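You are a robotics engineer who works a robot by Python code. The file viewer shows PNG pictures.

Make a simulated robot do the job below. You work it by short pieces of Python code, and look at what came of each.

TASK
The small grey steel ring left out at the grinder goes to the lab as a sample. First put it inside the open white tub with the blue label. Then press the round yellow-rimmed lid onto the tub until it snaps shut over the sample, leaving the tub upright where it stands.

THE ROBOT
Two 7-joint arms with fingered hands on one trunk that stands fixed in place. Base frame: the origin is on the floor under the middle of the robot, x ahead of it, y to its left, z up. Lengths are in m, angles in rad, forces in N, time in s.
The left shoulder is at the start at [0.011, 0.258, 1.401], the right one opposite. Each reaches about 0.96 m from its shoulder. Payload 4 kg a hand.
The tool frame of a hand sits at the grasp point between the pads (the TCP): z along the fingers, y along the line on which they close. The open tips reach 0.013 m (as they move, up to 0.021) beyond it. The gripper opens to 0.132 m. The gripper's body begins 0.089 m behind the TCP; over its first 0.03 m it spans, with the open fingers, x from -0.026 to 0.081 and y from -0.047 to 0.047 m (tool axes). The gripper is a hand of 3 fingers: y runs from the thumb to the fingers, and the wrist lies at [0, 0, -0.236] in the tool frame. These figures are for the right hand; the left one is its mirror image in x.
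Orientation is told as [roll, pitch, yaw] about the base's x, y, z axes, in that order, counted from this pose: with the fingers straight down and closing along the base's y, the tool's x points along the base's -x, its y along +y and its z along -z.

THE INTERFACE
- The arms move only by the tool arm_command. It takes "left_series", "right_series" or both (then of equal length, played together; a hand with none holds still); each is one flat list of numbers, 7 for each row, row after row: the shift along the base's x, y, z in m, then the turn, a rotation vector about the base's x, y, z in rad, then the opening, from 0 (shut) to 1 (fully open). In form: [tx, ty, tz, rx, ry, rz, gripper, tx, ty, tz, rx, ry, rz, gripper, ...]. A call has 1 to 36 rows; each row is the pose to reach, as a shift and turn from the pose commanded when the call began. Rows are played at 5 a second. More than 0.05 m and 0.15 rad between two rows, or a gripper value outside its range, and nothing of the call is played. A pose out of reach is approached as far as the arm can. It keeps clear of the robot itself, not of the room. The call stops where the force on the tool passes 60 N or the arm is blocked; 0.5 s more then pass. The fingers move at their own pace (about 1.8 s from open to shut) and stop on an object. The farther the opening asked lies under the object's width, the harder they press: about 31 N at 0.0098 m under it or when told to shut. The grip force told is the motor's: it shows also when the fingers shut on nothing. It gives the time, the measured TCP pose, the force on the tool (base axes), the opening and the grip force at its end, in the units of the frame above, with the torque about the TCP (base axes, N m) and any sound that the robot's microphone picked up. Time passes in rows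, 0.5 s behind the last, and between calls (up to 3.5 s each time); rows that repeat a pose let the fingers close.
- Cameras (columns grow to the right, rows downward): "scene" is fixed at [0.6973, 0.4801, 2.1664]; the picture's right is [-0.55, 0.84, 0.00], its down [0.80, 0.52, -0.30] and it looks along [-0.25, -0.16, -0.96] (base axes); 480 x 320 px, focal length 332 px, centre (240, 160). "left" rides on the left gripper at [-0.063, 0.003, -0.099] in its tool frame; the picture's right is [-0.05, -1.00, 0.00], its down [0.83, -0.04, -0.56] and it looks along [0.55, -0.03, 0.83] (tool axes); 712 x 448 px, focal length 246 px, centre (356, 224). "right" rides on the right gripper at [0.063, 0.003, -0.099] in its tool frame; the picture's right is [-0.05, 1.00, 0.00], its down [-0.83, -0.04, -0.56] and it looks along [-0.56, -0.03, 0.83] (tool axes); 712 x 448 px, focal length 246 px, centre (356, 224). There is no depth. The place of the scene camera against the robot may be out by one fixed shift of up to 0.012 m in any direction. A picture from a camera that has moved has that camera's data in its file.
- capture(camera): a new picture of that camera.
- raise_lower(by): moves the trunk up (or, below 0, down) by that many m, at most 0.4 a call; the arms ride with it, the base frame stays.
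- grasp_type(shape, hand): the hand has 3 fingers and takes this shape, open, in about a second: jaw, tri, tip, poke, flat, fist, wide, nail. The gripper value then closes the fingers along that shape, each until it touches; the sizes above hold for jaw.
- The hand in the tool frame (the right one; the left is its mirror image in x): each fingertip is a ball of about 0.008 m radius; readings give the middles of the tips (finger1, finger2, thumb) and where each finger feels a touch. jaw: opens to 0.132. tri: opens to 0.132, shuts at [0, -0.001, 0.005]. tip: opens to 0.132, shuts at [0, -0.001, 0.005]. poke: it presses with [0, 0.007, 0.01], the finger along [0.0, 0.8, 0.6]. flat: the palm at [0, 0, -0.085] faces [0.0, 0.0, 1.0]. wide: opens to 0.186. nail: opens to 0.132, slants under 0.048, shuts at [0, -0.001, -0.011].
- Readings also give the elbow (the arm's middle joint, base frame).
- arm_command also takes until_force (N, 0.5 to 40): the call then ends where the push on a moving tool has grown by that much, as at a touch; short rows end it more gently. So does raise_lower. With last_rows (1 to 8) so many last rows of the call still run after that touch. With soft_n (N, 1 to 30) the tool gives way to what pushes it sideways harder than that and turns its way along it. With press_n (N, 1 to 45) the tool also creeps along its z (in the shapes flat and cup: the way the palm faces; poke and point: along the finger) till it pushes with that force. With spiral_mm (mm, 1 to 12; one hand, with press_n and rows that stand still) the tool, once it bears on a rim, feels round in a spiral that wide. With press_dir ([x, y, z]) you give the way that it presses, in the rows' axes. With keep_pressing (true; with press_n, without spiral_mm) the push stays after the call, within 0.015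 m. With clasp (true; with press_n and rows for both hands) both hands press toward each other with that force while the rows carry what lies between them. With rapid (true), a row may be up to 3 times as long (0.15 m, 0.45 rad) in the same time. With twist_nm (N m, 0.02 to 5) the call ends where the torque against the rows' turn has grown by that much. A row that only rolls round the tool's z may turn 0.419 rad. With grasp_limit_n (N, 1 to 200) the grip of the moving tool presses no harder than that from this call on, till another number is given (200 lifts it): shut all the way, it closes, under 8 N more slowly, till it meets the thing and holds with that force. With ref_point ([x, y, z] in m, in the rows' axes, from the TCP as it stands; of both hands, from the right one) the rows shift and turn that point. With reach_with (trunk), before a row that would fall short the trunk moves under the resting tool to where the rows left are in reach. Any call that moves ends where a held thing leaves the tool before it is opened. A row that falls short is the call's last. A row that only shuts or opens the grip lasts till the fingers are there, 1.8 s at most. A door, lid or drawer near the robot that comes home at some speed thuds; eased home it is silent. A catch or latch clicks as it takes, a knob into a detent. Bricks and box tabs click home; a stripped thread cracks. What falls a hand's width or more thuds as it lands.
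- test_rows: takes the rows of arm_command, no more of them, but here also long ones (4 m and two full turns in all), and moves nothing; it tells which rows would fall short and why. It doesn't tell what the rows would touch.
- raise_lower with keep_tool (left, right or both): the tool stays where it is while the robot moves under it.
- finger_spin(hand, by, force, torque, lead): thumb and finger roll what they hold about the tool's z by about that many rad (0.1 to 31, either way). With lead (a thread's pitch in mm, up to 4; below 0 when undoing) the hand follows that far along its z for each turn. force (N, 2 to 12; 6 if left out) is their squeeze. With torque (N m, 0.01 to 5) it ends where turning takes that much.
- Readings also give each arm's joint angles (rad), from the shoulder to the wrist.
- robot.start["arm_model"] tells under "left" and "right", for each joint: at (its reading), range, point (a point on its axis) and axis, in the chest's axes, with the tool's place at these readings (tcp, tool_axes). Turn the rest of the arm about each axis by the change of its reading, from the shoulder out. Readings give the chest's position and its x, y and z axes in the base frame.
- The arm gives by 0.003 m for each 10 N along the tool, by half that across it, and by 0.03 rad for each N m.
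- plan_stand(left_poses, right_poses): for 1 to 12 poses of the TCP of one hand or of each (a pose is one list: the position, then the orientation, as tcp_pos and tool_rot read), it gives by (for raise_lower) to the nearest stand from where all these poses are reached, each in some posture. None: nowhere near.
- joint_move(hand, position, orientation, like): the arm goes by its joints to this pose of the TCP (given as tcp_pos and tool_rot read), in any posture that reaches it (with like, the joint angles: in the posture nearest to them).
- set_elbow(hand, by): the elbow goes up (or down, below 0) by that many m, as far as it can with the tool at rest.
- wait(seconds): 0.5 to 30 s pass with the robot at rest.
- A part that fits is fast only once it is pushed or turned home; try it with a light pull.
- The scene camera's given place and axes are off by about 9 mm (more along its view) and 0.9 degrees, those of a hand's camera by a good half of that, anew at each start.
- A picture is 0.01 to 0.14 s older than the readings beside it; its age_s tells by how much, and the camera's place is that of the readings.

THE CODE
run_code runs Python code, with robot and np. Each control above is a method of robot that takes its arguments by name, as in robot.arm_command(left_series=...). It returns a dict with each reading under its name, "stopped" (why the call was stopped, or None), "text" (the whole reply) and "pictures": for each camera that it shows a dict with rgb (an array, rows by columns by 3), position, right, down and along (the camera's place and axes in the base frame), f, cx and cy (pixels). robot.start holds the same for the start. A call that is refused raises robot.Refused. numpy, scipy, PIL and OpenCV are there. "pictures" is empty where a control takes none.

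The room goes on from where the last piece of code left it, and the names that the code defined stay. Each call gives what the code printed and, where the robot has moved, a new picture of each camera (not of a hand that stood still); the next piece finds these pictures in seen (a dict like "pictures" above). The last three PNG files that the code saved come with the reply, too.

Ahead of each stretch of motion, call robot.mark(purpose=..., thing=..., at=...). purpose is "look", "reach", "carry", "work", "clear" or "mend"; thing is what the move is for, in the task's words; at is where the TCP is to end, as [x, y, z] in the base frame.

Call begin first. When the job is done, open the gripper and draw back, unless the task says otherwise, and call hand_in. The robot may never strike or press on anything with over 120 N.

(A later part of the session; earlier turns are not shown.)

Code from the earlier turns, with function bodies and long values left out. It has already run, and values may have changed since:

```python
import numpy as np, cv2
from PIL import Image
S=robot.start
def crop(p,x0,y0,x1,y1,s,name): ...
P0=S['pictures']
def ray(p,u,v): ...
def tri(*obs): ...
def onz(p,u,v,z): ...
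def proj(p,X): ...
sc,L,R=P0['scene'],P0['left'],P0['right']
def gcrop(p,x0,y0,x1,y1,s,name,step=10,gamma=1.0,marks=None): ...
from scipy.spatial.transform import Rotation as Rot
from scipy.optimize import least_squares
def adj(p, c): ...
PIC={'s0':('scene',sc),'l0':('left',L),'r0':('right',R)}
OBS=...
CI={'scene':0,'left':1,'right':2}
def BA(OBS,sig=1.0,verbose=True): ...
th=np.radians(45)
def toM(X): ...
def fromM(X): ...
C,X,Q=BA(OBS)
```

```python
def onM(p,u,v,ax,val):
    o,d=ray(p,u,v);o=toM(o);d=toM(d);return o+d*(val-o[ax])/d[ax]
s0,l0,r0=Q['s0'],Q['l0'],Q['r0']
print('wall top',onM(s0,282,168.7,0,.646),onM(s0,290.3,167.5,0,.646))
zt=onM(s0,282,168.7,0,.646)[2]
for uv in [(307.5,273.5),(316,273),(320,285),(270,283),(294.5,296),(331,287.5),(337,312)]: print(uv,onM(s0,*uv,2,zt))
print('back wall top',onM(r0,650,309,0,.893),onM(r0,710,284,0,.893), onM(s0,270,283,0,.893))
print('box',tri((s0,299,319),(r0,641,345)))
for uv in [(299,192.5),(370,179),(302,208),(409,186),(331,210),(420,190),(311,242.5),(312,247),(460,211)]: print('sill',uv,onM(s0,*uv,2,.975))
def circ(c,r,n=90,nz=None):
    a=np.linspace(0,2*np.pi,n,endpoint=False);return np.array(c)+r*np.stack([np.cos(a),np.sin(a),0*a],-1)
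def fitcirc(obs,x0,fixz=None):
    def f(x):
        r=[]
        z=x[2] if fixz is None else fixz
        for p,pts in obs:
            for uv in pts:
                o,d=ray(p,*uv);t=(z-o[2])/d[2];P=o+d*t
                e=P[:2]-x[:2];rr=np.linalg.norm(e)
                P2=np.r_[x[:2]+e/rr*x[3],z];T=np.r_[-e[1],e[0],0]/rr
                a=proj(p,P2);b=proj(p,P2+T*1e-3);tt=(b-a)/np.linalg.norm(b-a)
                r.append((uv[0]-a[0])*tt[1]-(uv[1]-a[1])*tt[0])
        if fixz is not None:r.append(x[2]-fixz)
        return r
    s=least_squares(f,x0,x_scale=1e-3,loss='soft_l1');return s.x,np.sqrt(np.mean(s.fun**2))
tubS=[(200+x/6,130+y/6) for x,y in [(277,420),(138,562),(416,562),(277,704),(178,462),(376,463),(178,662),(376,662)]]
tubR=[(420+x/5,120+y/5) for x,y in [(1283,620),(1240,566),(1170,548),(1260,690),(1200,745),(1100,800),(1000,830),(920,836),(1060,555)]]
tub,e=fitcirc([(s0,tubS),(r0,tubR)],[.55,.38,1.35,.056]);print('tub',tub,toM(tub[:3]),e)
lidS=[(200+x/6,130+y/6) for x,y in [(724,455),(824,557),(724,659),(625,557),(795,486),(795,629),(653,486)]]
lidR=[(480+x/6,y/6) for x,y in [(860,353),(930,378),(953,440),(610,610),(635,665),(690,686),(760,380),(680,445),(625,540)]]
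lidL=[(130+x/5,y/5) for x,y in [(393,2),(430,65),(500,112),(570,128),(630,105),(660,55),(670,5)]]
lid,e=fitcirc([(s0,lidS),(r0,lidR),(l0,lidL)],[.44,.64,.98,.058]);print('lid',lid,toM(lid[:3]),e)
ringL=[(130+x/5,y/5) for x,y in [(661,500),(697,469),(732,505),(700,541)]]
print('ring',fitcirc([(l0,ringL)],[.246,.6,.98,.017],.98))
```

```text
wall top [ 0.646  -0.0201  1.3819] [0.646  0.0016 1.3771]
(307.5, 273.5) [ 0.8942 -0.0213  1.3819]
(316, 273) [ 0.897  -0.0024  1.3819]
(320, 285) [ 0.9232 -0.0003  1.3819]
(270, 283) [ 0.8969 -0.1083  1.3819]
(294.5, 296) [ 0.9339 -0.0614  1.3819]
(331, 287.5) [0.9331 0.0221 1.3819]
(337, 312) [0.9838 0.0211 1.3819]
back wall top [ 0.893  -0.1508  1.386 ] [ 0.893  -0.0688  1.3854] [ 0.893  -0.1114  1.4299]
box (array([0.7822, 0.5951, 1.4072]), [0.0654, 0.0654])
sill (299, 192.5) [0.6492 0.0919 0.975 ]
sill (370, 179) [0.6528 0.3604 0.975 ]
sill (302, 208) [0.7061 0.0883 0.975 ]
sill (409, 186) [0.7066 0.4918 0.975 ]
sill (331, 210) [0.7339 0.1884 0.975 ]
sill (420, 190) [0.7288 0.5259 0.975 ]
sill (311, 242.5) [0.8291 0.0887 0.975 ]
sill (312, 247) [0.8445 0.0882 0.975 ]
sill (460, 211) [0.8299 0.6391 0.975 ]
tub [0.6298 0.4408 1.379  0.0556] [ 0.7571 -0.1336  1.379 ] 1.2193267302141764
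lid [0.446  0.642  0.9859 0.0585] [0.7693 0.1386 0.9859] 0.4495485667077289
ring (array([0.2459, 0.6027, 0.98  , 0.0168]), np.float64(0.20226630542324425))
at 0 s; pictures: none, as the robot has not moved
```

```python
def line_n(o1,o2):
    # edge along n: intersect in the (u,z) plane
    A=[];b=[]
    for p,u,v in (o1,o2):
        o,d=ray(p,u,v);o=toM(o);d=toM(d);nn=np.array([d[2],-d[1]]);A.append(nn);b.append(nn@o[1:])
    return np.linalg.solve(A,b)
e=line_n((s0,433,135),(l0,215,250));print('cab top edge',e,line_n((s0,406,62),(l0,330,322)),onM(s0,433,135,2,e[1]))
print('bar',line_n((s0,393,124),(l0,236,196)),line_n((s0,404,123),(l0,225,208)))
print('rod',tri((s0,367.6,115.4),(l0,274,192)),toM(tri((s0,367.6,115.4),(l0,274,192))[0]))
print('rod2',toM(tri((s0,358,125),(l0,284,177))[0]))
print('blk',toM(tri((s0,393,156),(l0,224,162))[0]),toM(tri((s0,384,156),(l0,231,155))[0]))
AM=S['arm_model']['left']
def FK(q,chest=None):
    cp,ca=chest if chest is not None else (np.array(S['chest position']),np.array(S['chest axes']))
    Rm=np.eye(3);t=np.zeros(3);pts=[]
    for i in range(7):
        p=np.array(AM['point'][i]);a=np.array(AM['axis'][i]);a=a/np.linalg.norm(a)
        pts.append(Rm@p+t)
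        Ri=Rot.from_rotvec(a*(q[i]-AM['at'][i])).as_matrix()
        t=Rm@(p-Ri@p)+t;Rm=Rm@Ri
    pts.append(Rm@np.array(AM['tcp'])+t)
    A=ca.T
    return (A@np.array(pts).T).T+cp, A@Rm@np.array(AM['tool_axes']).T
pts,Rt=FK(S['left_joint angles']);print(pts,Rt,toM(pts))
def rows_to(cur,targets):
    pass
cur=np.array(S['left_tcp_pos'])
for nm,T in [('ring',fromM([.6,.2516,.985])),('lid',fromM([.77,.139,.985])),('tub',fromM([.757,-.134,1.38])),('tubhi',fromM([.757,-.134,1.43]))]:
    r=robot.test_rows(left_series=list(T-cur)+[0,0,th,1]);print(nm,{k:v for k,v in r.items() if k!='pictures'})
print(robot.plan_stand(left_poses=[list(fromM(x))+[0,0,th] for x in ([.6,.2516,.985],[.77,.139,.985],[.757,-.134,1.38],[.757,-.134,1.43])]))
```

```text
cab top edge [0.4295 1.2995] [0.4422 1.2888] [0.6165 0.4295 1.2995]
bar [0.4206 1.1417] [0.4312 1.1856]
rod (array([0.0668, 0.5787, 1.1146]), [0.0011, 0.0011]) [0.4565 0.3619 1.1146]
rod2 [0.454  0.3604 1.0234]
blk [0.5892 0.4624 0.9959] [0.5858 0.4223 1.0105]
[[ 0.0105  0.1845  1.4009]
 [ 0.0105  0.2581  1.4008]
 [-0.0112  0.3317  1.4679]
 [-0.0338  0.4994  1.6377]
 [ 0.0705  0.5007  1.7035]
 [ 0.289   0.3918  1.7971]
 [ 0.2891  0.3917  1.742 ]
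 [ 0.2892  0.3915  1.5607]] [[-1.     -0.0011  0.0008]
 [-0.0011  1.     -0.0012]
 [-0.0008 -0.0012 -1.    ]] [[0.1379 0.123  1.4009]
 [0.1899 0.1751 1.4008]
 [0.2266 0.2424 1.4679]
 [0.3293 0.377  1.6377]
 [0.4039 0.3042 1.7035]
 [0.4814 0.0727 1.7971]
 [0.4814 0.0726 1.742 ]
 [0.4813 0.0723 1.5607]]
ring {'stopped': None, 'text': 'every row is in reach\nleft fingertips at the last pose, as now bent (base frame): [[0.201, 0.662, 0.981], [0.184, 0.645, 0.981], [0.298, 0.548, 0.982]]', 'every row is in reach': '', 'left fingertips at the last pose, as now bent (base frame)': [[0.201, 0.662, 0.981], [0.184, 0.645, 0.981], [0.298, 0.548, 0.982]]}
lid {'stopped': None, 'text': 'every row is in reach\nleft fingertips at the last pose, as now bent (base frame): [[0.401, 0.702, 0.981], [0.384, 0.685, 0.981], [0.498, 0.589, 0.982]]', 'every row is in reach': '', 'left fingertips at the last pose, as now bent (base frame)': [[0.401, 0.702, 0.981], [0.384, 0.685, 0.981], [0.498, 0.589, 0.982]]}
tub {'stopped': None, 'text': 'every row is in reach\nleft fingertips at the last pose, as now bent (base frame): [[0.585, 0.5, 1.376], [0.568, 0.483, 1.376], [0.682, 0.386, 1.377]]', 'every row is in reach': '', 'left fingertips at the last pose, as now bent (base frame)': [[0.585, 0.5, 1.376], [0.568, 0.483, 1.376], [0.682, 0.386, 1.377]]}
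tubhi {'stopped': None, 'text': 'every row is in reach\nleft fingertips at the last pose, as now bent (base frame): [[0.585, 0.5, 1.426], [0.568, 0.483, 1.426], [0.682, 0.386, 1.427]]', 'every row is in reach': '', 'left fingertips at the last pose, as now bent (base frame)': [[0.585, 0.5, 1.426], [0.568, 0.483, 1.426], [0.682, 0.386, 1.427]]}
{'stopped': None, 'text': 'by: None', 'by': None, 'pictures': {}}
at 0 s; pictures: scene
```

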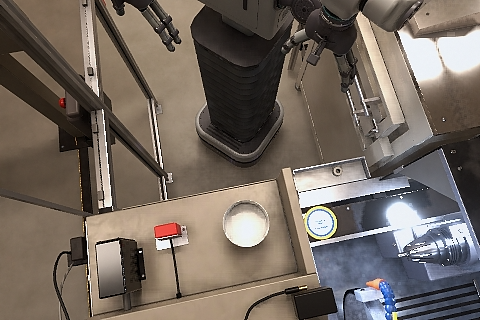

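```python
R0=np.diag([-1.,1,-1])
def Rtool(rpy): return Rot.from_euler('xyz',rpy).as_matrix()@R0
rng=np.array(AM['range'])
def IK(q0,T,Rg,w=1e-3,chest=None):
    def f(q):
        p,Rm=FK(q,chest);return np.r_[p[-1]-T,0.3*Rot.from_matrix(Rm@Rg.T).as_rotvec(),w*(q-q0)]
    s=least_squares(f,np.clip(q0,rng[:,0]+1e-3,rng[:,1]-1e-3),bounds=(rng[:,0],rng[:,1]));return s.x,np.linalg.norm(s.fun[:6])
def simpath(q,way,n=10,chest=None):
    q=np.array(q);p,Rm=FK(q,chest);T0=p[-1];
    for T,Rg in way:
        rv=Rot.from_matrix(Rg@Rm.T).as_rotvec()
        for k in range(1,n+1):
            q,e=IK(q,T0+(T-T0)*k/n,Rot.from_rotvec(rv*k/n).as_matrix()@Rm,chest=chest)
        p,_=FK(q,chest);print('tcp',toM(p[-1]),'elbow',toM(p[3]),toM(p[4]),'q',q.round(2),round(e,4));T0=T;Rm=Rg
    return q
Rm45=Rtool([0,0,th])
q=simpath(S['left_joint angles'],[(fromM(x),Rm45) for x in ([.58,.22,1.2],[.6,.2516,.985],[.6,.2,1.2],[.6,.1,1.42],[.757,-.134,1.42],[.757,-.134,1.3],[.757,-.134,1.42],[.72,.12,1.42],[.77,.139,.985])])
for x in ([.6,.2516,.985],[.77,.139,.985],[.757,-.134,1.38],[.757,-.134,1.43],[.757,-.134,1.30]):
    print(x,robot.plan_stand(left_poses=[list(fromM(x))+[0,0,th]])['text'])
```

```text
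tcp [0.58 0.22 1.2 ] elbow [0.3129 0.458  1.5462] [0.4244 0.4135 1.5183] q [ 0.75  2.22 -1.04  1.99 -1.2   1.24 -0.94] 0.0
tcp [0.6    0.2516 0.985 ] elbow [0.3941 0.4391 1.471 ] [0.4864 0.4118 1.3939] q [ 0.62  1.9  -1.37  1.77 -1.39  0.82 -0.95] 0.0
tcp [0.6 0.2 1.2] elbow [0.3403 0.4528 1.5295] [0.4506 0.4028 1.5064] q [ 0.73  2.12 -0.97  1.93 -1.24  1.29 -0.9 ] 0.0
tcp [0.6  0.1  1.42] elbow [0.3791 0.3935 1.5819] [0.4771 0.3274 1.6172] q [ 0.29  2.14 -0.09  1.67 -1.    1.73 -0.75] 0.0
tcp [ 0.757 -0.134  1.42 ] elbow [0.4914 0.1052 1.5441] [0.5977 0.0624 1.5896] q [-1.    2.57  0.94  0.5  -1.09  1.84 -0.94] 0.0001
tcp [ 0.757 -0.134  1.3  ] elbow [0.5122 0.1481 1.5089] [0.6179 0.0872 1.5272] q [-1.08  2.41  0.94  0.81 -1.12  1.61 -0.81] 0.0
tcp [ 0.757 -0.134  1.42 ] elbow [0.4917 0.105  1.5434] [0.5981 0.0624 1.5889] q [-1.01  2.56  0.95  0.5  -1.1   1.84 -0.94] 0.0
tcp [0.72 0.12 1.42] elbow [0.4684 0.3465 1.4974] [0.573  0.3087 1.5506] q [-0.5   1.86  0.89  1.2  -1.45  2.   -0.94] 0.0
tcp [0.77  0.139 0.985] elbow [0.504  0.3055 1.4261] [0.6117 0.2849 1.3697] q [-1.15  1.93  0.38  1.14 -1.02  0.94 -1.13] 0.0
[0.6, 0.2516, 0.985] by: 0.0
[0.77, 0.139, 0.985] by: -0.1
[0.757, -0.134, 1.38] by: 0.0
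[0.757, -0.134, 1.43] by: None
[0.757, -0.134, 1.3] by: 0.0
at 0 s; pictures: scene
```

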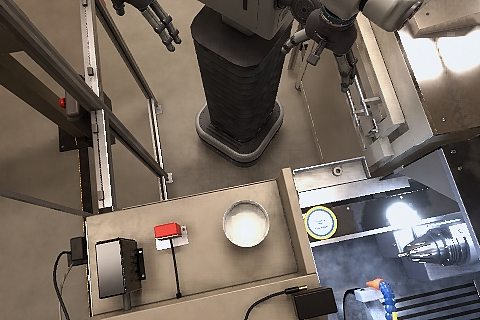

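```python
from scipy.interpolate import CubicSpline, PchipInterpolator
class St: pass
G=St();G.p=np.array(S['left_tcp_pos']);G.R=Rtool(S['left_tool_rot']);G.g=1.0
def mkrows(way,Rg=None,g=None,vmax=0.04,n=None,gspan=(0,1),rspan=(0,1),ease=True):
    W=np.array([G.p]+[np.array(w,float) for w in way])
    d=np.r_[0,np.cumsum(np.linalg.norm(np.diff(W,axis=0),axis=1))]
    if len(W)>2:
        sp=PchipInterpolator(d,W);ss=np.linspace(0,d[-1],400);PP=sp(ss)
    else: PP=np.linspace(W[0],W[1],400)
    arc=np.r_[0,np.cumsum(np.linalg.norm(np.diff(PP,axis=0),axis=1))]
    Rg=G.R if Rg is None else Rg;g=G.g if g is None else g
    rv=Rot.from_matrix(Rg@G.R.T).as_rotvec()
    pk=1.35 if ease else 1
    if n is None: n=int(max(2,np.ceil(pk*arc[-1]/vmax),np.ceil(pk*np.linalg.norm(rv)/0.13/(rspan[1]-rspan[0]))))
    t=(np.arange(n)+.5)/n;v=np.minimum(1,np.minimum(t,1-t)/0.25) if ease else np.ones(n)
    s=np.cumsum(v)/v.sum();rows=[]
    for si in s:
        P=np.array([np.interp(si*arc[-1],arc,PP[:,k]) for k in range(3)]) if arc[-1]>0 else W[-1]
        a=np.clip((si-rspan[0])/(rspan[1]-rspan[0]),0,1);b=np.clip((si-gspan[0])/(gspan[1]-gspan[0]),0,1)
        rows.append(np.r_[P-G.p,rv*a,G.g+(g-G.g)*b])
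    return np.array(rows)
def show(r):
    print('t',r['t'],'stopped',r['stopped']);print('tcpM',toM(r['left_tcp_pos']),'rot',r['left_tool_rot'],'F',r['left_force'],'T',r['left_wrist_torque'],'w',r['left_gripper_width'],'gf',r['left_grip_force'])
    print('elbowM',toM(r['left_elbow']),'q',r['left_joint angles'],'chest',r.get('chest position'));print('tips',r['left_fingertips'])
    for k in r:
        if k not in S and k!='pictures': print('  +',k,r[k])
def play(rows,**kw):
    rows=np.array(rows,float)
    r=robot.arm_command(left_series=[float(x) for x in rows.ravel()],**kw)
    if r['stopped'] is None and 'press_n' not in kw:
        G.p=G.p+rows[-1,:3];G.R=Rot.from_rotvec(rows[-1,3:6]).as_matrix()@G.R
    else:
        G.p=np.array(r['left_tcp_pos']);G.R=Rtool(r['left_tool_rot'])
    G.g=rows[-1,6];G.r=r;show(r);return r
def test(rows): print(robot.test_rows(left_series=[float(x) for x in np.array(rows).ravel()])['text'])
T=fromM([.597,.245,1.125])
rows=mkrows([fromM([.565,.2,1.36]),T],Rm45,rspan=(0,.85));print(len(rows));test(rows)
robot.mark(purpose='reach',thing='small grey steel ring',at=T.tolist())
r=play(rows)
```

```text
17
every row is in reach
left fingertips at the last pose, as now bent (base frame): [[0.204, 0.655, 1.121], [0.187, 0.638, 1.121], [0.3, 0.541, 1.122]]
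t 4.7 stopped None
tcpM [0.5945 0.2459 1.1268] rot [-0.002, 0.001, 0.786] F [-0.4, 1.0, -0.8] T [0.03, 0.0, -0.01] w 0.1318 gf 0.1
elbowM [0.3308 0.4551 1.5319] q [0.735, 2.157, -1.204, 1.943, -1.272, 1.082, -0.988] chest [-0.0271, 0.0036, 1.4011]
tips [[-0.0121, 0.074, 0.0051], [0.0123, 0.0738, 0.0047], [0.0012, -0.0753, 0.0041]]
  + left joints allow a turn about the tool's z of [1.92, -4.538]
at 5 s; pictures: scene, left
```

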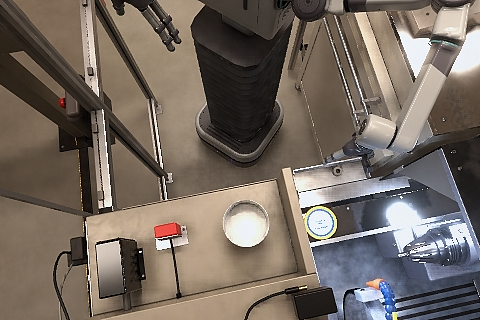

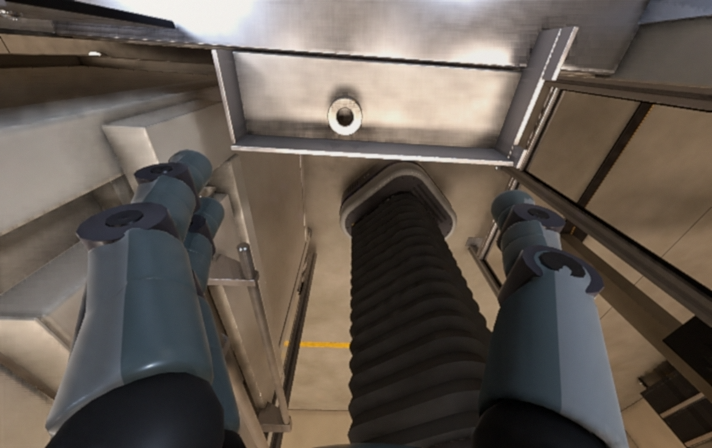

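```python
L1=seen['left'];PIC['l1']=('left',L1);r1=r
print({k:v for k,v in L1.items() if k!='rgb'})
gcrop(L1,315,85,375,165,14,'a.png',5)
gcrop(L1,200,10,600,190,4,'b.png',20)
gcrop(L,250,85,290,120,24,'c.png',5)
```

```text
{'position': array([0.2878, 0.64  , 1.2257]), 'right': array([ 0.7434, -0.6688,  0.0007]), 'down': array([-0.5563, -0.6178,  0.5558]), 'along': array([-0.3713, -0.4136, -0.8313]), 'f': 246.5, 'cx': 356.0, 'cy': 224.0, 'age_s': 0.043}
at 5 s; pictures: a.png, b.png, c.png
```

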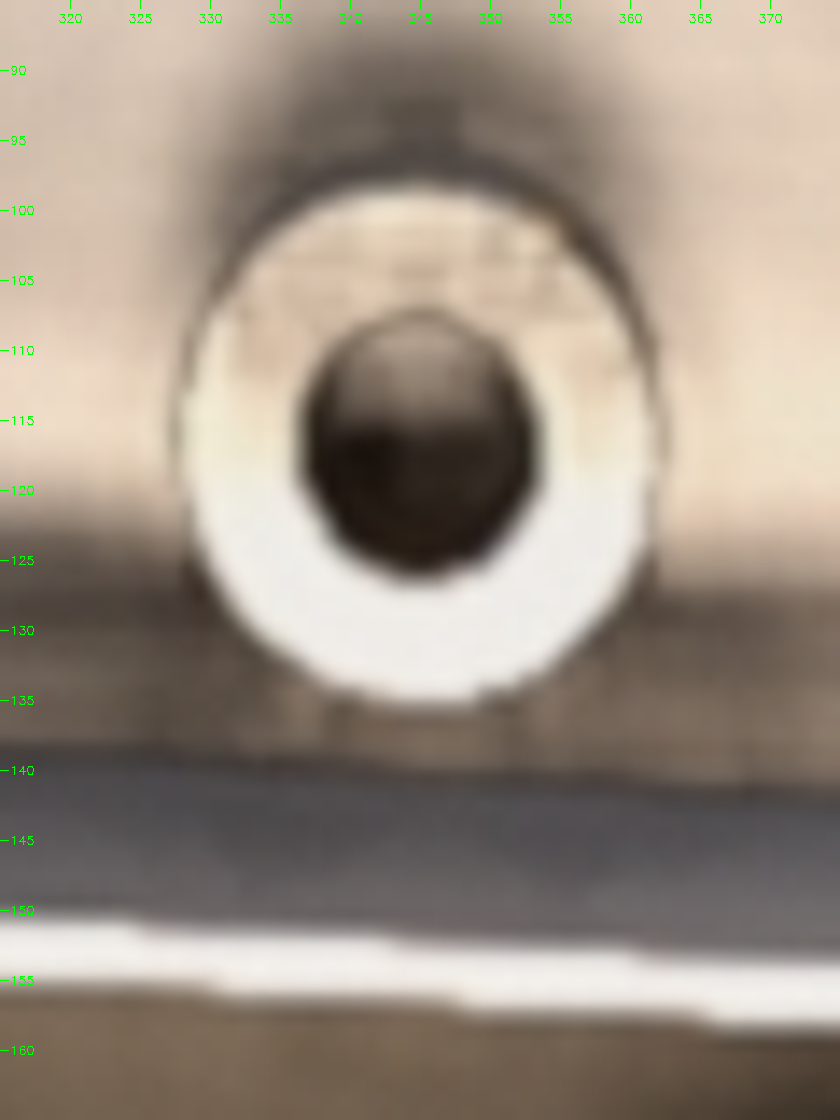

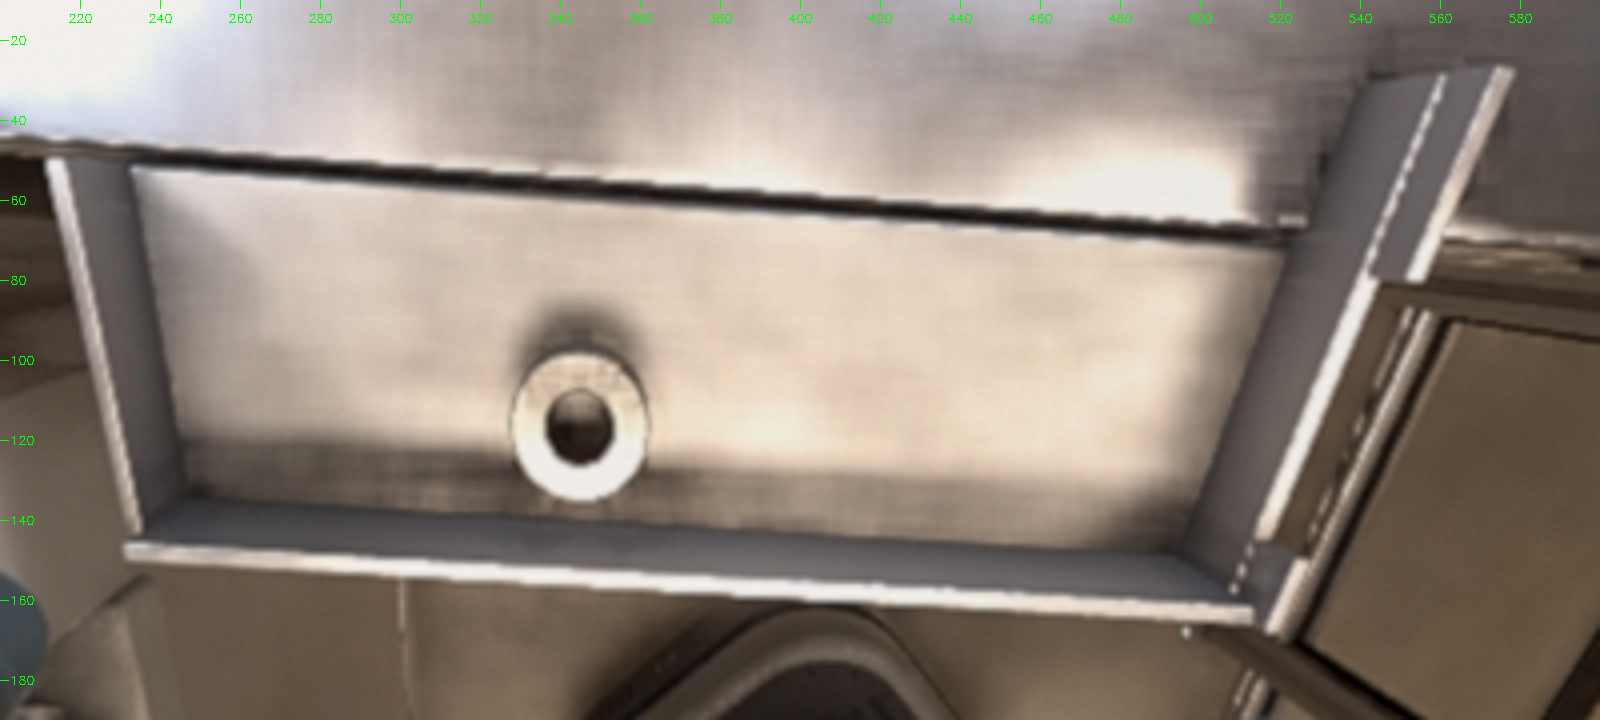

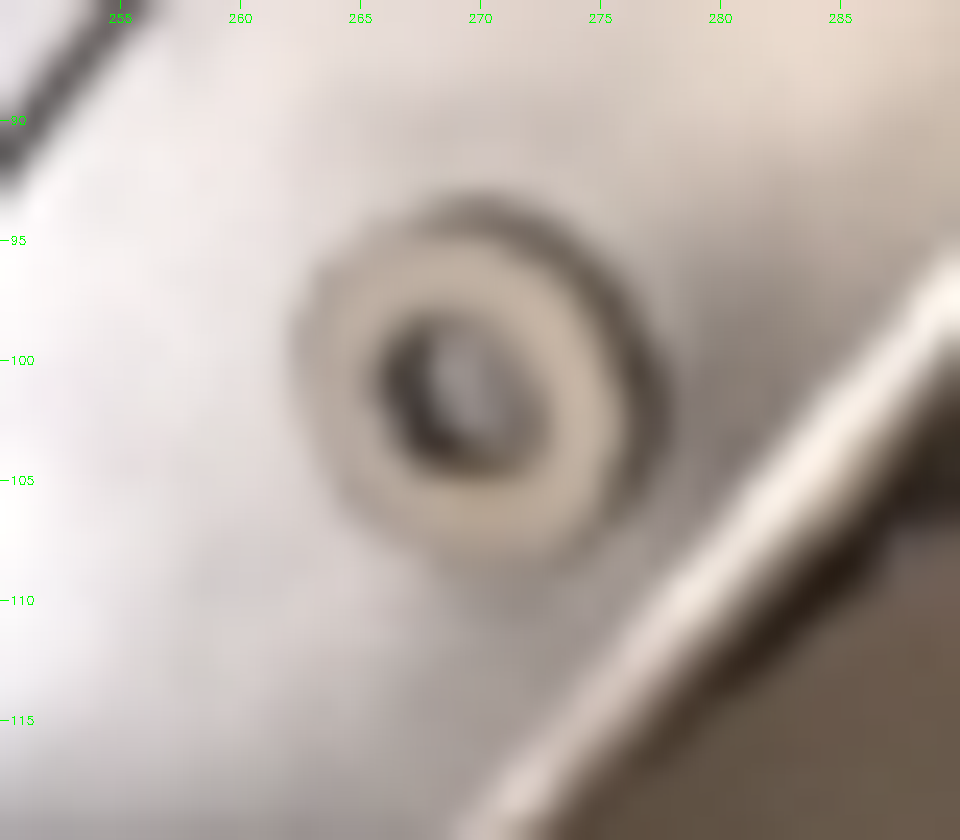

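```python
OBS['ring']['l1']=(345,117.1);OBS['ring']['l0']=(269.2,101.4)
OBS['trayA']['l1']=(231.3,149.3);OBS['trayB']['l1']=(513,164.8)
OBS['trayB'].pop('r0')
OBS['rod']={'s0':(367.6,115.4),'l1':(243,246)}
OBS['trayC']={'l0':(229,119),'l1':(213.5,49.5)}
OBS['trayfl']={'l0':(232.8,116.7),'l1':(233.3,52.3)}
C,X,Q=BA(OBS)
l1=Q['l1'];l0=Q['l0'];s0=Q['s0'];r0=Q['r0']
def tipsW(r): return np.array(r['left_tcp_pos'])+(Rtool(r['left_tool_rot'])@np.array(r['left_fingertips']).T).T
def ball(p,c,rad=.008):
    d=c-p['position'];d/=np.linalg.norm(d);a=np.cross(d,[0,0,1.]);a/=np.linalg.norm(a);b=np.cross(d,a)
    t=np.linspace(0,2*np.pi,40);return proj(p,c+rad*(np.outer(np.cos(t),a)+np.outer(np.sin(t),b)))
mk=np.vstack([ball(l1,c) for c in tipsW(r1)])
gcrop(L1,140,130,250,250,8,'a.png',10,0.7,mk);gcrop(L1,470,160,580,280,8,'b.png',10,0.7,mk)
rg=[(315+x/14,85+y/14) for x,y in [(420,184),(183,440),(655,440),(420,714),(250,250),(590,255),(250,630),(590,635)]]
ring,e=fitcirc([(l1,rg)],[.246,.6,.98,.016],X['ring'][2]);print(ring,toM(ring[:3]),e)
for h in (.008,.010,.012,.014,.016):
    print(h,proj(l0,ring[:3]-[0,0,h])-proj(l0,ring[:3]),proj(l1,ring[:3]-[0,0,h])-proj(l1,ring[:3]))
for z in (.965,.97,.975): print(z,onM(l1,345,140.3,2,z),onM(l1,249,134.5,2,z))
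print(onM(l1,345,152.5,2,X['trayA'][2]),onM(l1,345,156.5,2,X['trayA'][2]))
```

```text
[[-0.0148 -0.0067 -0.0049 -0.0044  0.0008 -0.0046]
 [-0.0087  0.0014  0.0007  0.      0.0018  0.0037]
 [-0.0047 -0.0007  0.0041  0.0009  0.0011  0.0033]]
ring [0.2452 0.6076 0.9675] M [0.603  0.2563 0.9675] {'s0': [0.6, 0.5], 'l0': [0.2, -0.0], 'l1': [0.0, 0.1]}
trayA [0.1502 0.6614 0.9917] M [0.5739 0.3615 0.9917] {'s0': [0.6, -0.0], 'l0': [-0.6, 0.7], 'l1': [0.4, -0.1]}
trayB [0.3421 0.4669 0.9892] M [0.572  0.0883 0.9892] {'s0': [-0.3, -0.5], 'l0': [-0.1, 0.2], 'l1': [0.0, -0.1]}
guardC [0.1888 0.7581 1.3532] M [0.6696 0.4025 1.3532] {'s0': [0.2, -0.4], 'l0': [0.0, -0.2]}
chip [0.3495 0.7026 0.9767] M [0.7439 0.2497 0.9767] {'s0': [0.2, -0.1], 'l0': [0.0, 0.4], 'r0': [0.0, 0.5]}
gtip [0.1887 0.7505 0.9674] M [0.6641 0.3973 0.9674] {'s0': [0.0, -0.0], 'l0': [0.0, -0.0]}
shelfFL [0.4746 0.4426 1.2711] M [ 0.6485 -0.0227  1.2711] {'s0': [-0.2, 0.1], 'r0': [0.0, -0.1]}
shelfBL [0.6527 0.6148 1.2727] M [ 0.8962 -0.0268  1.2727] {'s0': [-0.6, 0.2], 'r0': [0.2, -0.3]}
lid [0.4466 0.6467 0.9804] M [0.7731 0.1415 0.9804] {'s0': [0.8, -0.4], 'r0': [-0.2, 0.3]}
b1 [0.1878 0.7835 1.3607] M [0.6868 0.4213 1.3607] {'s0': [-0.1, 0.2], 'l0': [-0.0, 0.1]}
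b2 [0.2196 0.8158 1.3598] M [0.7321 0.4215 1.3598] {'s0': [-0.1, 0.1], 'l0': [-0.0, 0.1]}
foot [ 0.5396 -0.2162 -0.016 ] M [ 0.2287 -0.5345 -0.016 ] {'s0': [-0.7, 0.0], 'r0': [0.4, -0.4]}
foot2 [ 0.1808 -0.5711  0.0005] M [-0.276  -0.5317  0.0005] {'s0': [0.4, 0.4], 'r0': [-0.1, 0.1], 'l0': [0.2, 0.2]}
rod [-0.0353  0.5675  0.8985] M [0.3763 0.4263 0.8985] {'s0': [-9.7, 0.1], 'l1': [-0.4, 0.0]}
trayC [0.194  0.7261 0.9521] M [0.6506 0.3763 0.9521] {'l0': [-0.1, 0.1], 'l1': [0.0, -0.0]}
trayfl [0.2034 0.7149 0.9463] M [0.6493 0.3617 0.9463] {'l0': [0.5, -1.6], 'l1': [-0.3, 0.1]}
[0.2449 0.6074 0.9675 0.0169] [0.6027 0.2563 0.9675] 0.3535111777465683
0.008 [ 0.9022 -0.4816] [ 0.278  -1.6527]
0.01 [ 1.1247 -0.6004] [ 0.3452 -2.052 ]
0.012 [ 1.3461 -0.7186] [ 0.4115 -2.4461]
0.014 [ 1.5664 -0.8362] [ 0.477 -2.835]
0.016 [ 1.7855 -0.9532] [ 0.5415 -3.2188]
0.965 [0.5803 0.2558 0.965 ] [0.581  0.3534 0.965 ]
0.97 [0.5817 0.2556 0.97  ] [0.5823 0.3514 0.97  ]
0.975 [0.5831 0.2555 0.975 ] [0.5837 0.3494 0.975 ]
[0.5763 0.2547 0.9917] [0.5724 0.2546 0.9917]
at 5 s; pictures: a.png, b.png
```

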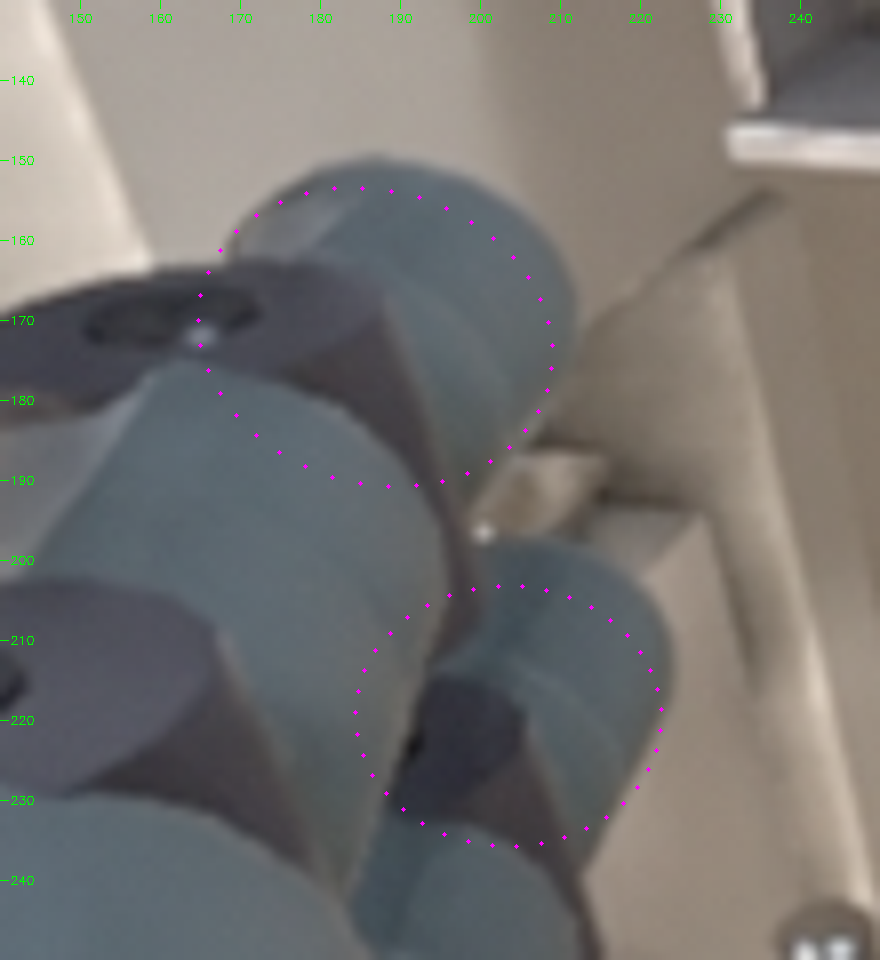

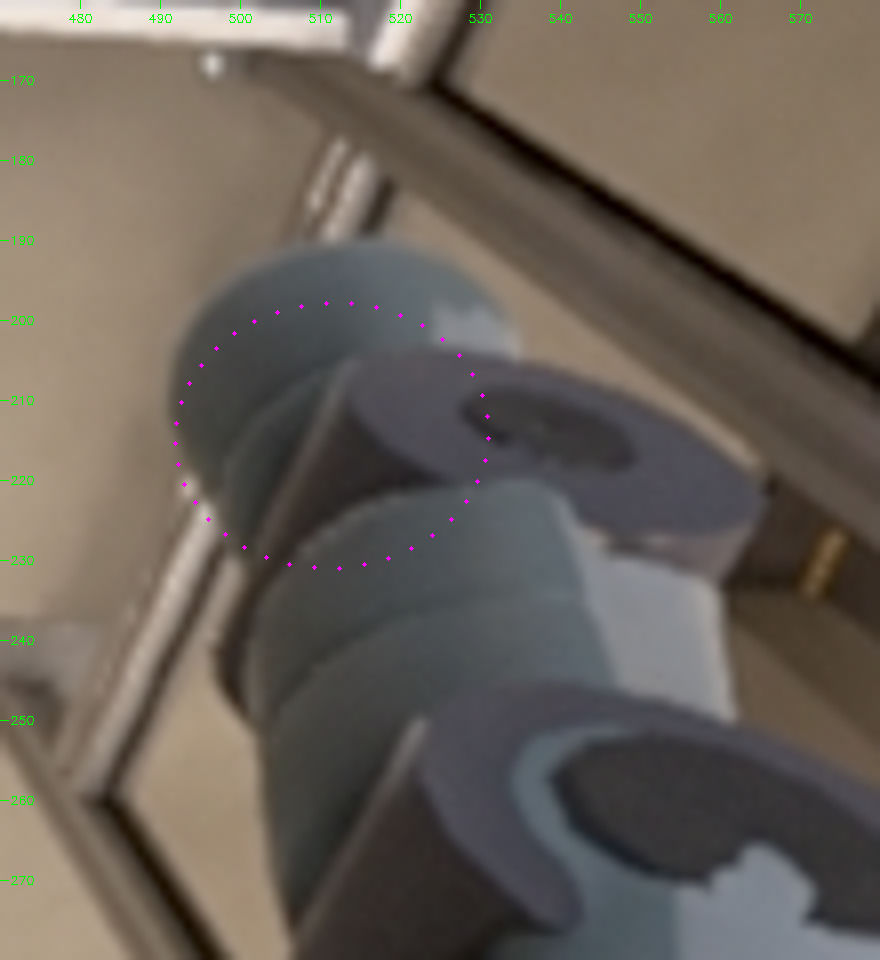

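```python
OBS.pop('rod');OBS.pop('trayfl');OBS.pop('trayC')
KN=[('l1',c,uv) for c,uv in zip(tipsW(r1),[(189,169.5),(205,214.7),(513,208.5)])]
def BA(OBS,sig=0.7,verbose=True):
    names=list(OBS)
    X0=np.array([tri(*[(PIC[k][1],*uv) for k,uv in OBS[n].items()])[0] for n in names])
    pri=np.array([[.009]*3+[.007,.007,.011],[.005]*3+[.003,.003,.005],[.005]*3+[.003,.003,.005]])
    def f(x):
        C=x[:18].reshape(3,6);X=x[18:].reshape(-1,3);r=[(C/pri).ravel()]
        Q={k:adj(p,C[CI[c]]) for k,(c,p) in PIC.items()}
        for n,Xi in zip(names,X):
            for k,uv in OBS[n].items(): r.append((proj(Q[k],Xi)-uv)/sig)
        for k,c,uv in KN: r.append((proj(Q[k],c)-uv)/1.5)
        return np.concatenate(r)
    s=least_squares(f,np.r_[np.zeros(18),X0.ravel()],loss='soft_l1')
    C=s.x[:18].reshape(3,6);X=dict(zip(names,s.x[18:].reshape(-1,3)))
    Q={k:adj(p,C[CI[c]]) for k,(c,p) in PIC.items()}
    if verbose:
        print(C)
        for n in names: print(n,'M',toM(X[n]),{k:np.round(proj(Q[k],X[n])-uv,1).tolist() for k,uv in OBS[n].items()})
        for k,c,uv in KN: print('known',k,proj(Q[k],c)-uv)
    return C,X,Q
C,X,Q=BA(OBS)
l1=Q['l1'];l0=Q['l0'];s0=Q['s0'];r0=Q['r0']
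ring,e=fitcirc([(l1,rg)],[.246,.6,.98,.016],X['ring'][2]);print(ring,toM(ring[:3]),e)
w=onM(l1,345,152.5,2,X['trayA'][2]);print('wall inner',w,'floor',onM(l1,345,140.3,0,w[0]))
a=onM(l1,240,146.3,2,w[2]);b=onM(l1,505,161.3,2,w[2]);print(a,b,np.degrees(np.arctan2(a[0]-b[0],a[1]-b[1])))
a=onM(l1,235.3,142,2,w[2]);print('left wall',a,onM(l1,247.5,131,1,a[1]),onM(l1,233.3,52.3,1,a[1]))
print(toM(G.p),toM(r1['left_tcp_pos']))
```

```text
[[-0.0128 -0.0029 -0.0031 -0.0076  0.0002 -0.006 ]
 [-0.0107  0.001   0.002  -0.0007  0.0038  0.004 ]
 [-0.0019 -0.0006  0.0056  0.0013  0.0003  0.0031]]
ring M [0.6014 0.2568 0.9724] {'s0': [0.4, 0.4], 'l0': [0.1, -0.4], 'l1': [-0.1, 0.1]}
trayA M [0.5722 0.3616 0.9942] {'s0': [0.0, -0.0], 'l0': [-0.3, 0.3], 'l1': [0.1, -0.0]}
trayB M [0.5702 0.0903 0.9923] {'s0': [-0.3, -0.6], 'l0': [-0.2, -0.0], 'l1': [0.0, -0.1]}
guardC M [0.6687 0.4047 1.354 ] {'s0': [0.2, -0.3], 'l0': [0.0, -0.2]}
chip M [0.7423 0.2514 0.9778] {'s0': [0.1, -0.1], 'l0': [-0.0, 0.2], 'r0': [-0.0, 0.2]}
gtip M [0.6627 0.4004 0.9672] {'s0': [-0.0, 0.0], 'l0': [-0.0, 0.0]}
shelfFL M [ 0.6467 -0.022   1.2724] {'s0': [-0.2, 0.1], 'r0': [0.0, -0.1]}
shelfBL M [ 0.8946 -0.0263  1.2731] {'s0': [-0.4, 0.2], 'r0': [0.1, -0.2]}
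lid M [0.7716 0.143  0.9817] {'s0': [0.7, -0.4], 'r0': [-0.2, 0.3]}
b1 M [0.686  0.4235 1.3614] {'s0': [-0.1, 0.2], 'l0': [-0.0, 0.1]}
b2 M [0.7315 0.4238 1.3603] {'s0': [-0.1, 0.1], 'l0': [-0.0, 0.1]}
foot M [ 0.2265 -0.527  -0.005 ] {'s0': [-0.7, 0.0], 'r0': [0.4, -0.3]}
foot2 M [-0.2726 -0.522   0.0179] {'s0': [0.3, 0.4], 'r0': [-0.1, 0.0], 'l0': [0.3, 0.2]}
known l1 [-0.1062 -2.0753]
known l1 [0.2834 0.4683]
known l1 [-0.2078  1.1286]
[0.2435 0.6066 0.9724 0.0167] [0.6011 0.2568 0.9724] 0.35541748784184807
wall inner [0.5745 0.2553 0.9942] floor [0.5745 0.2567 0.9539]
[0.5754 0.353  0.9942] [0.5738 0.1007 0.9942] 0.3656451113857528
left wall [0.5792 0.3564 0.9942] [0.5811 0.3564 0.962 ] [0.6473 0.3564 0.9605]
[0.597 0.245 1.125] [0.5945 0.2459 1.1268]
at 5 s; pictures: none, as the robot has not moved
```

```python
def sync(r=None):
    r=r or G.r;G.p=np.array(r['left_tcp_pos'])
sync()
T=fromM([.603,.2568,1.015])
rows=mkrows([T],g=0.42,n=6,gspan=(0,.8))
robot.mark(purpose='reach',thing='small grey steel ring',at=fromM([.603,.2568,.975]).tolist())
r=play(rows);r2=r
```

```text
t 6.5 stopped None
tcpM [0.6027 0.2544 1.0151] rot [-0.002, 0.001, 0.786] F [-0.9, -0.5, 0.3] T [0.03, 0.03, 0.01] w 0.0575 gf 1.5
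elbowM [0.3782 0.4467 1.4874] q [0.649, 1.972, -1.353, 1.817, -1.361, 0.864, -0.976] chest [-0.027, 0.0036, 1.4011]
tips [[-0.0118, 0.0346, 0.0051], [0.0124, 0.0353, 0.0053], [0.0003, -0.04, 0.004]]
  + left joints allow a turn about the tool's z of [1.92, -4.014]
at 7 s; pictures: scene, left
```

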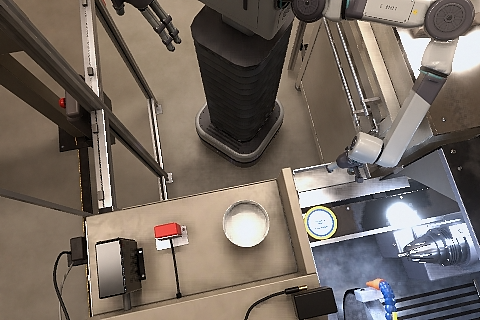

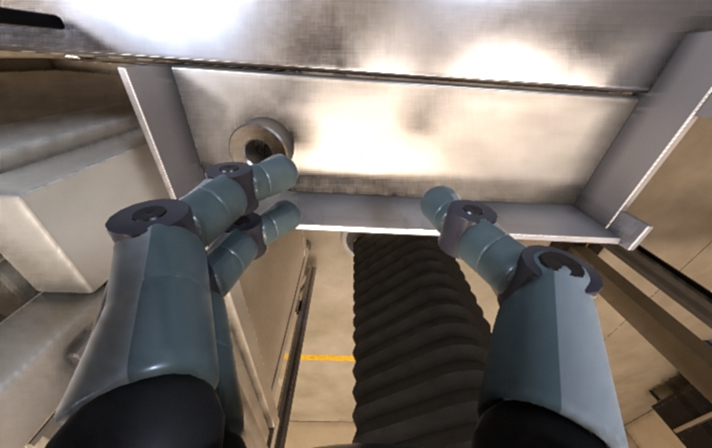

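```python
L2=seen['left'];S2=seen['scene'];PIC['l2']=('left',L2)
print(r2['text'])
c=robot.capture(camera='left');L2b=c['pictures']['left'];print(c['text'])
l2=adj(L2,C[1])
print('old ring proj',proj(l2,ring[:3]),'trayA',proj(l2,X['trayA']),'trayB',proj(l2,X['trayB']))
gcrop(L2,200,90,330,220,8,'a.png',10,0.8)
gcrop(L2b,200,90,330,220,8,'b.png',10,0.8)
gcrop(S2,280,130,400,250,8,'c.png',10,0.8)
```

```text
t: 6.5
left_tcp_pos: [0.2463, 0.6061, 1.0151]
left_tool_rot: [-0.002, 0.001, 0.786]
left_force: [-0.9, -0.5, 0.3]
left_wrist_torque: [0.03, 0.03, 0.01]
left_gripper_width: 0.0575
left_grip_force: 1.5
left_shape: jaw
left_fingertips: [[-0.0118, 0.0346, 0.0051], [0.0124, 0.0353, 0.0053], [0.0003, -0.04, 0.004]]
left_joint angles: [0.649, 1.972, -1.353, 1.817, -1.361, 0.864, -0.976]
left_elbow: [-0.0484, 0.5833, 1.4874]
right_tcp_pos: [0.4133, 0.0355, 1.5599]
right_tool_rot: [-0.002, 0.003, 0.0]
right_force: [0.1, -0.3, -0.1]
right_wrist_torque: [0.02, 0.01, 0.0]
right_gripper_width: 0.1319
right_grip_force: 0.1
right_shape: jaw
right_fingertips: [[0.0123, 0.0739, 0.0044], [-0.0118, 0.0742, 0.0048], [0.0008, -0.0756, 0.0039]]
right_joint angles: [2.283, 0.155, -1.356, 1.328, 2.232, -1.99, -0.173]
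right_elbow: [0.2689, -0.2803, 1.6285]
left joints allow a turn about the tool's z of: [1.92, -4.014]
trunk travel left (down, up): [-0.425, 0.037]
chest position: [-0.027, 0.0036, 1.4011]
chest axes: [[1.0, 0.0, -0.0055], [0.0, 1.0, -0.0023], [0.0055, 0.0023, 1.0]]
taken
old ring proj [355.8257 173.6225] trayA [171.8572 226.9269] trayB [620.0923 245.7321]
at 7 s; pictures: a.png, b.png, c.png
```

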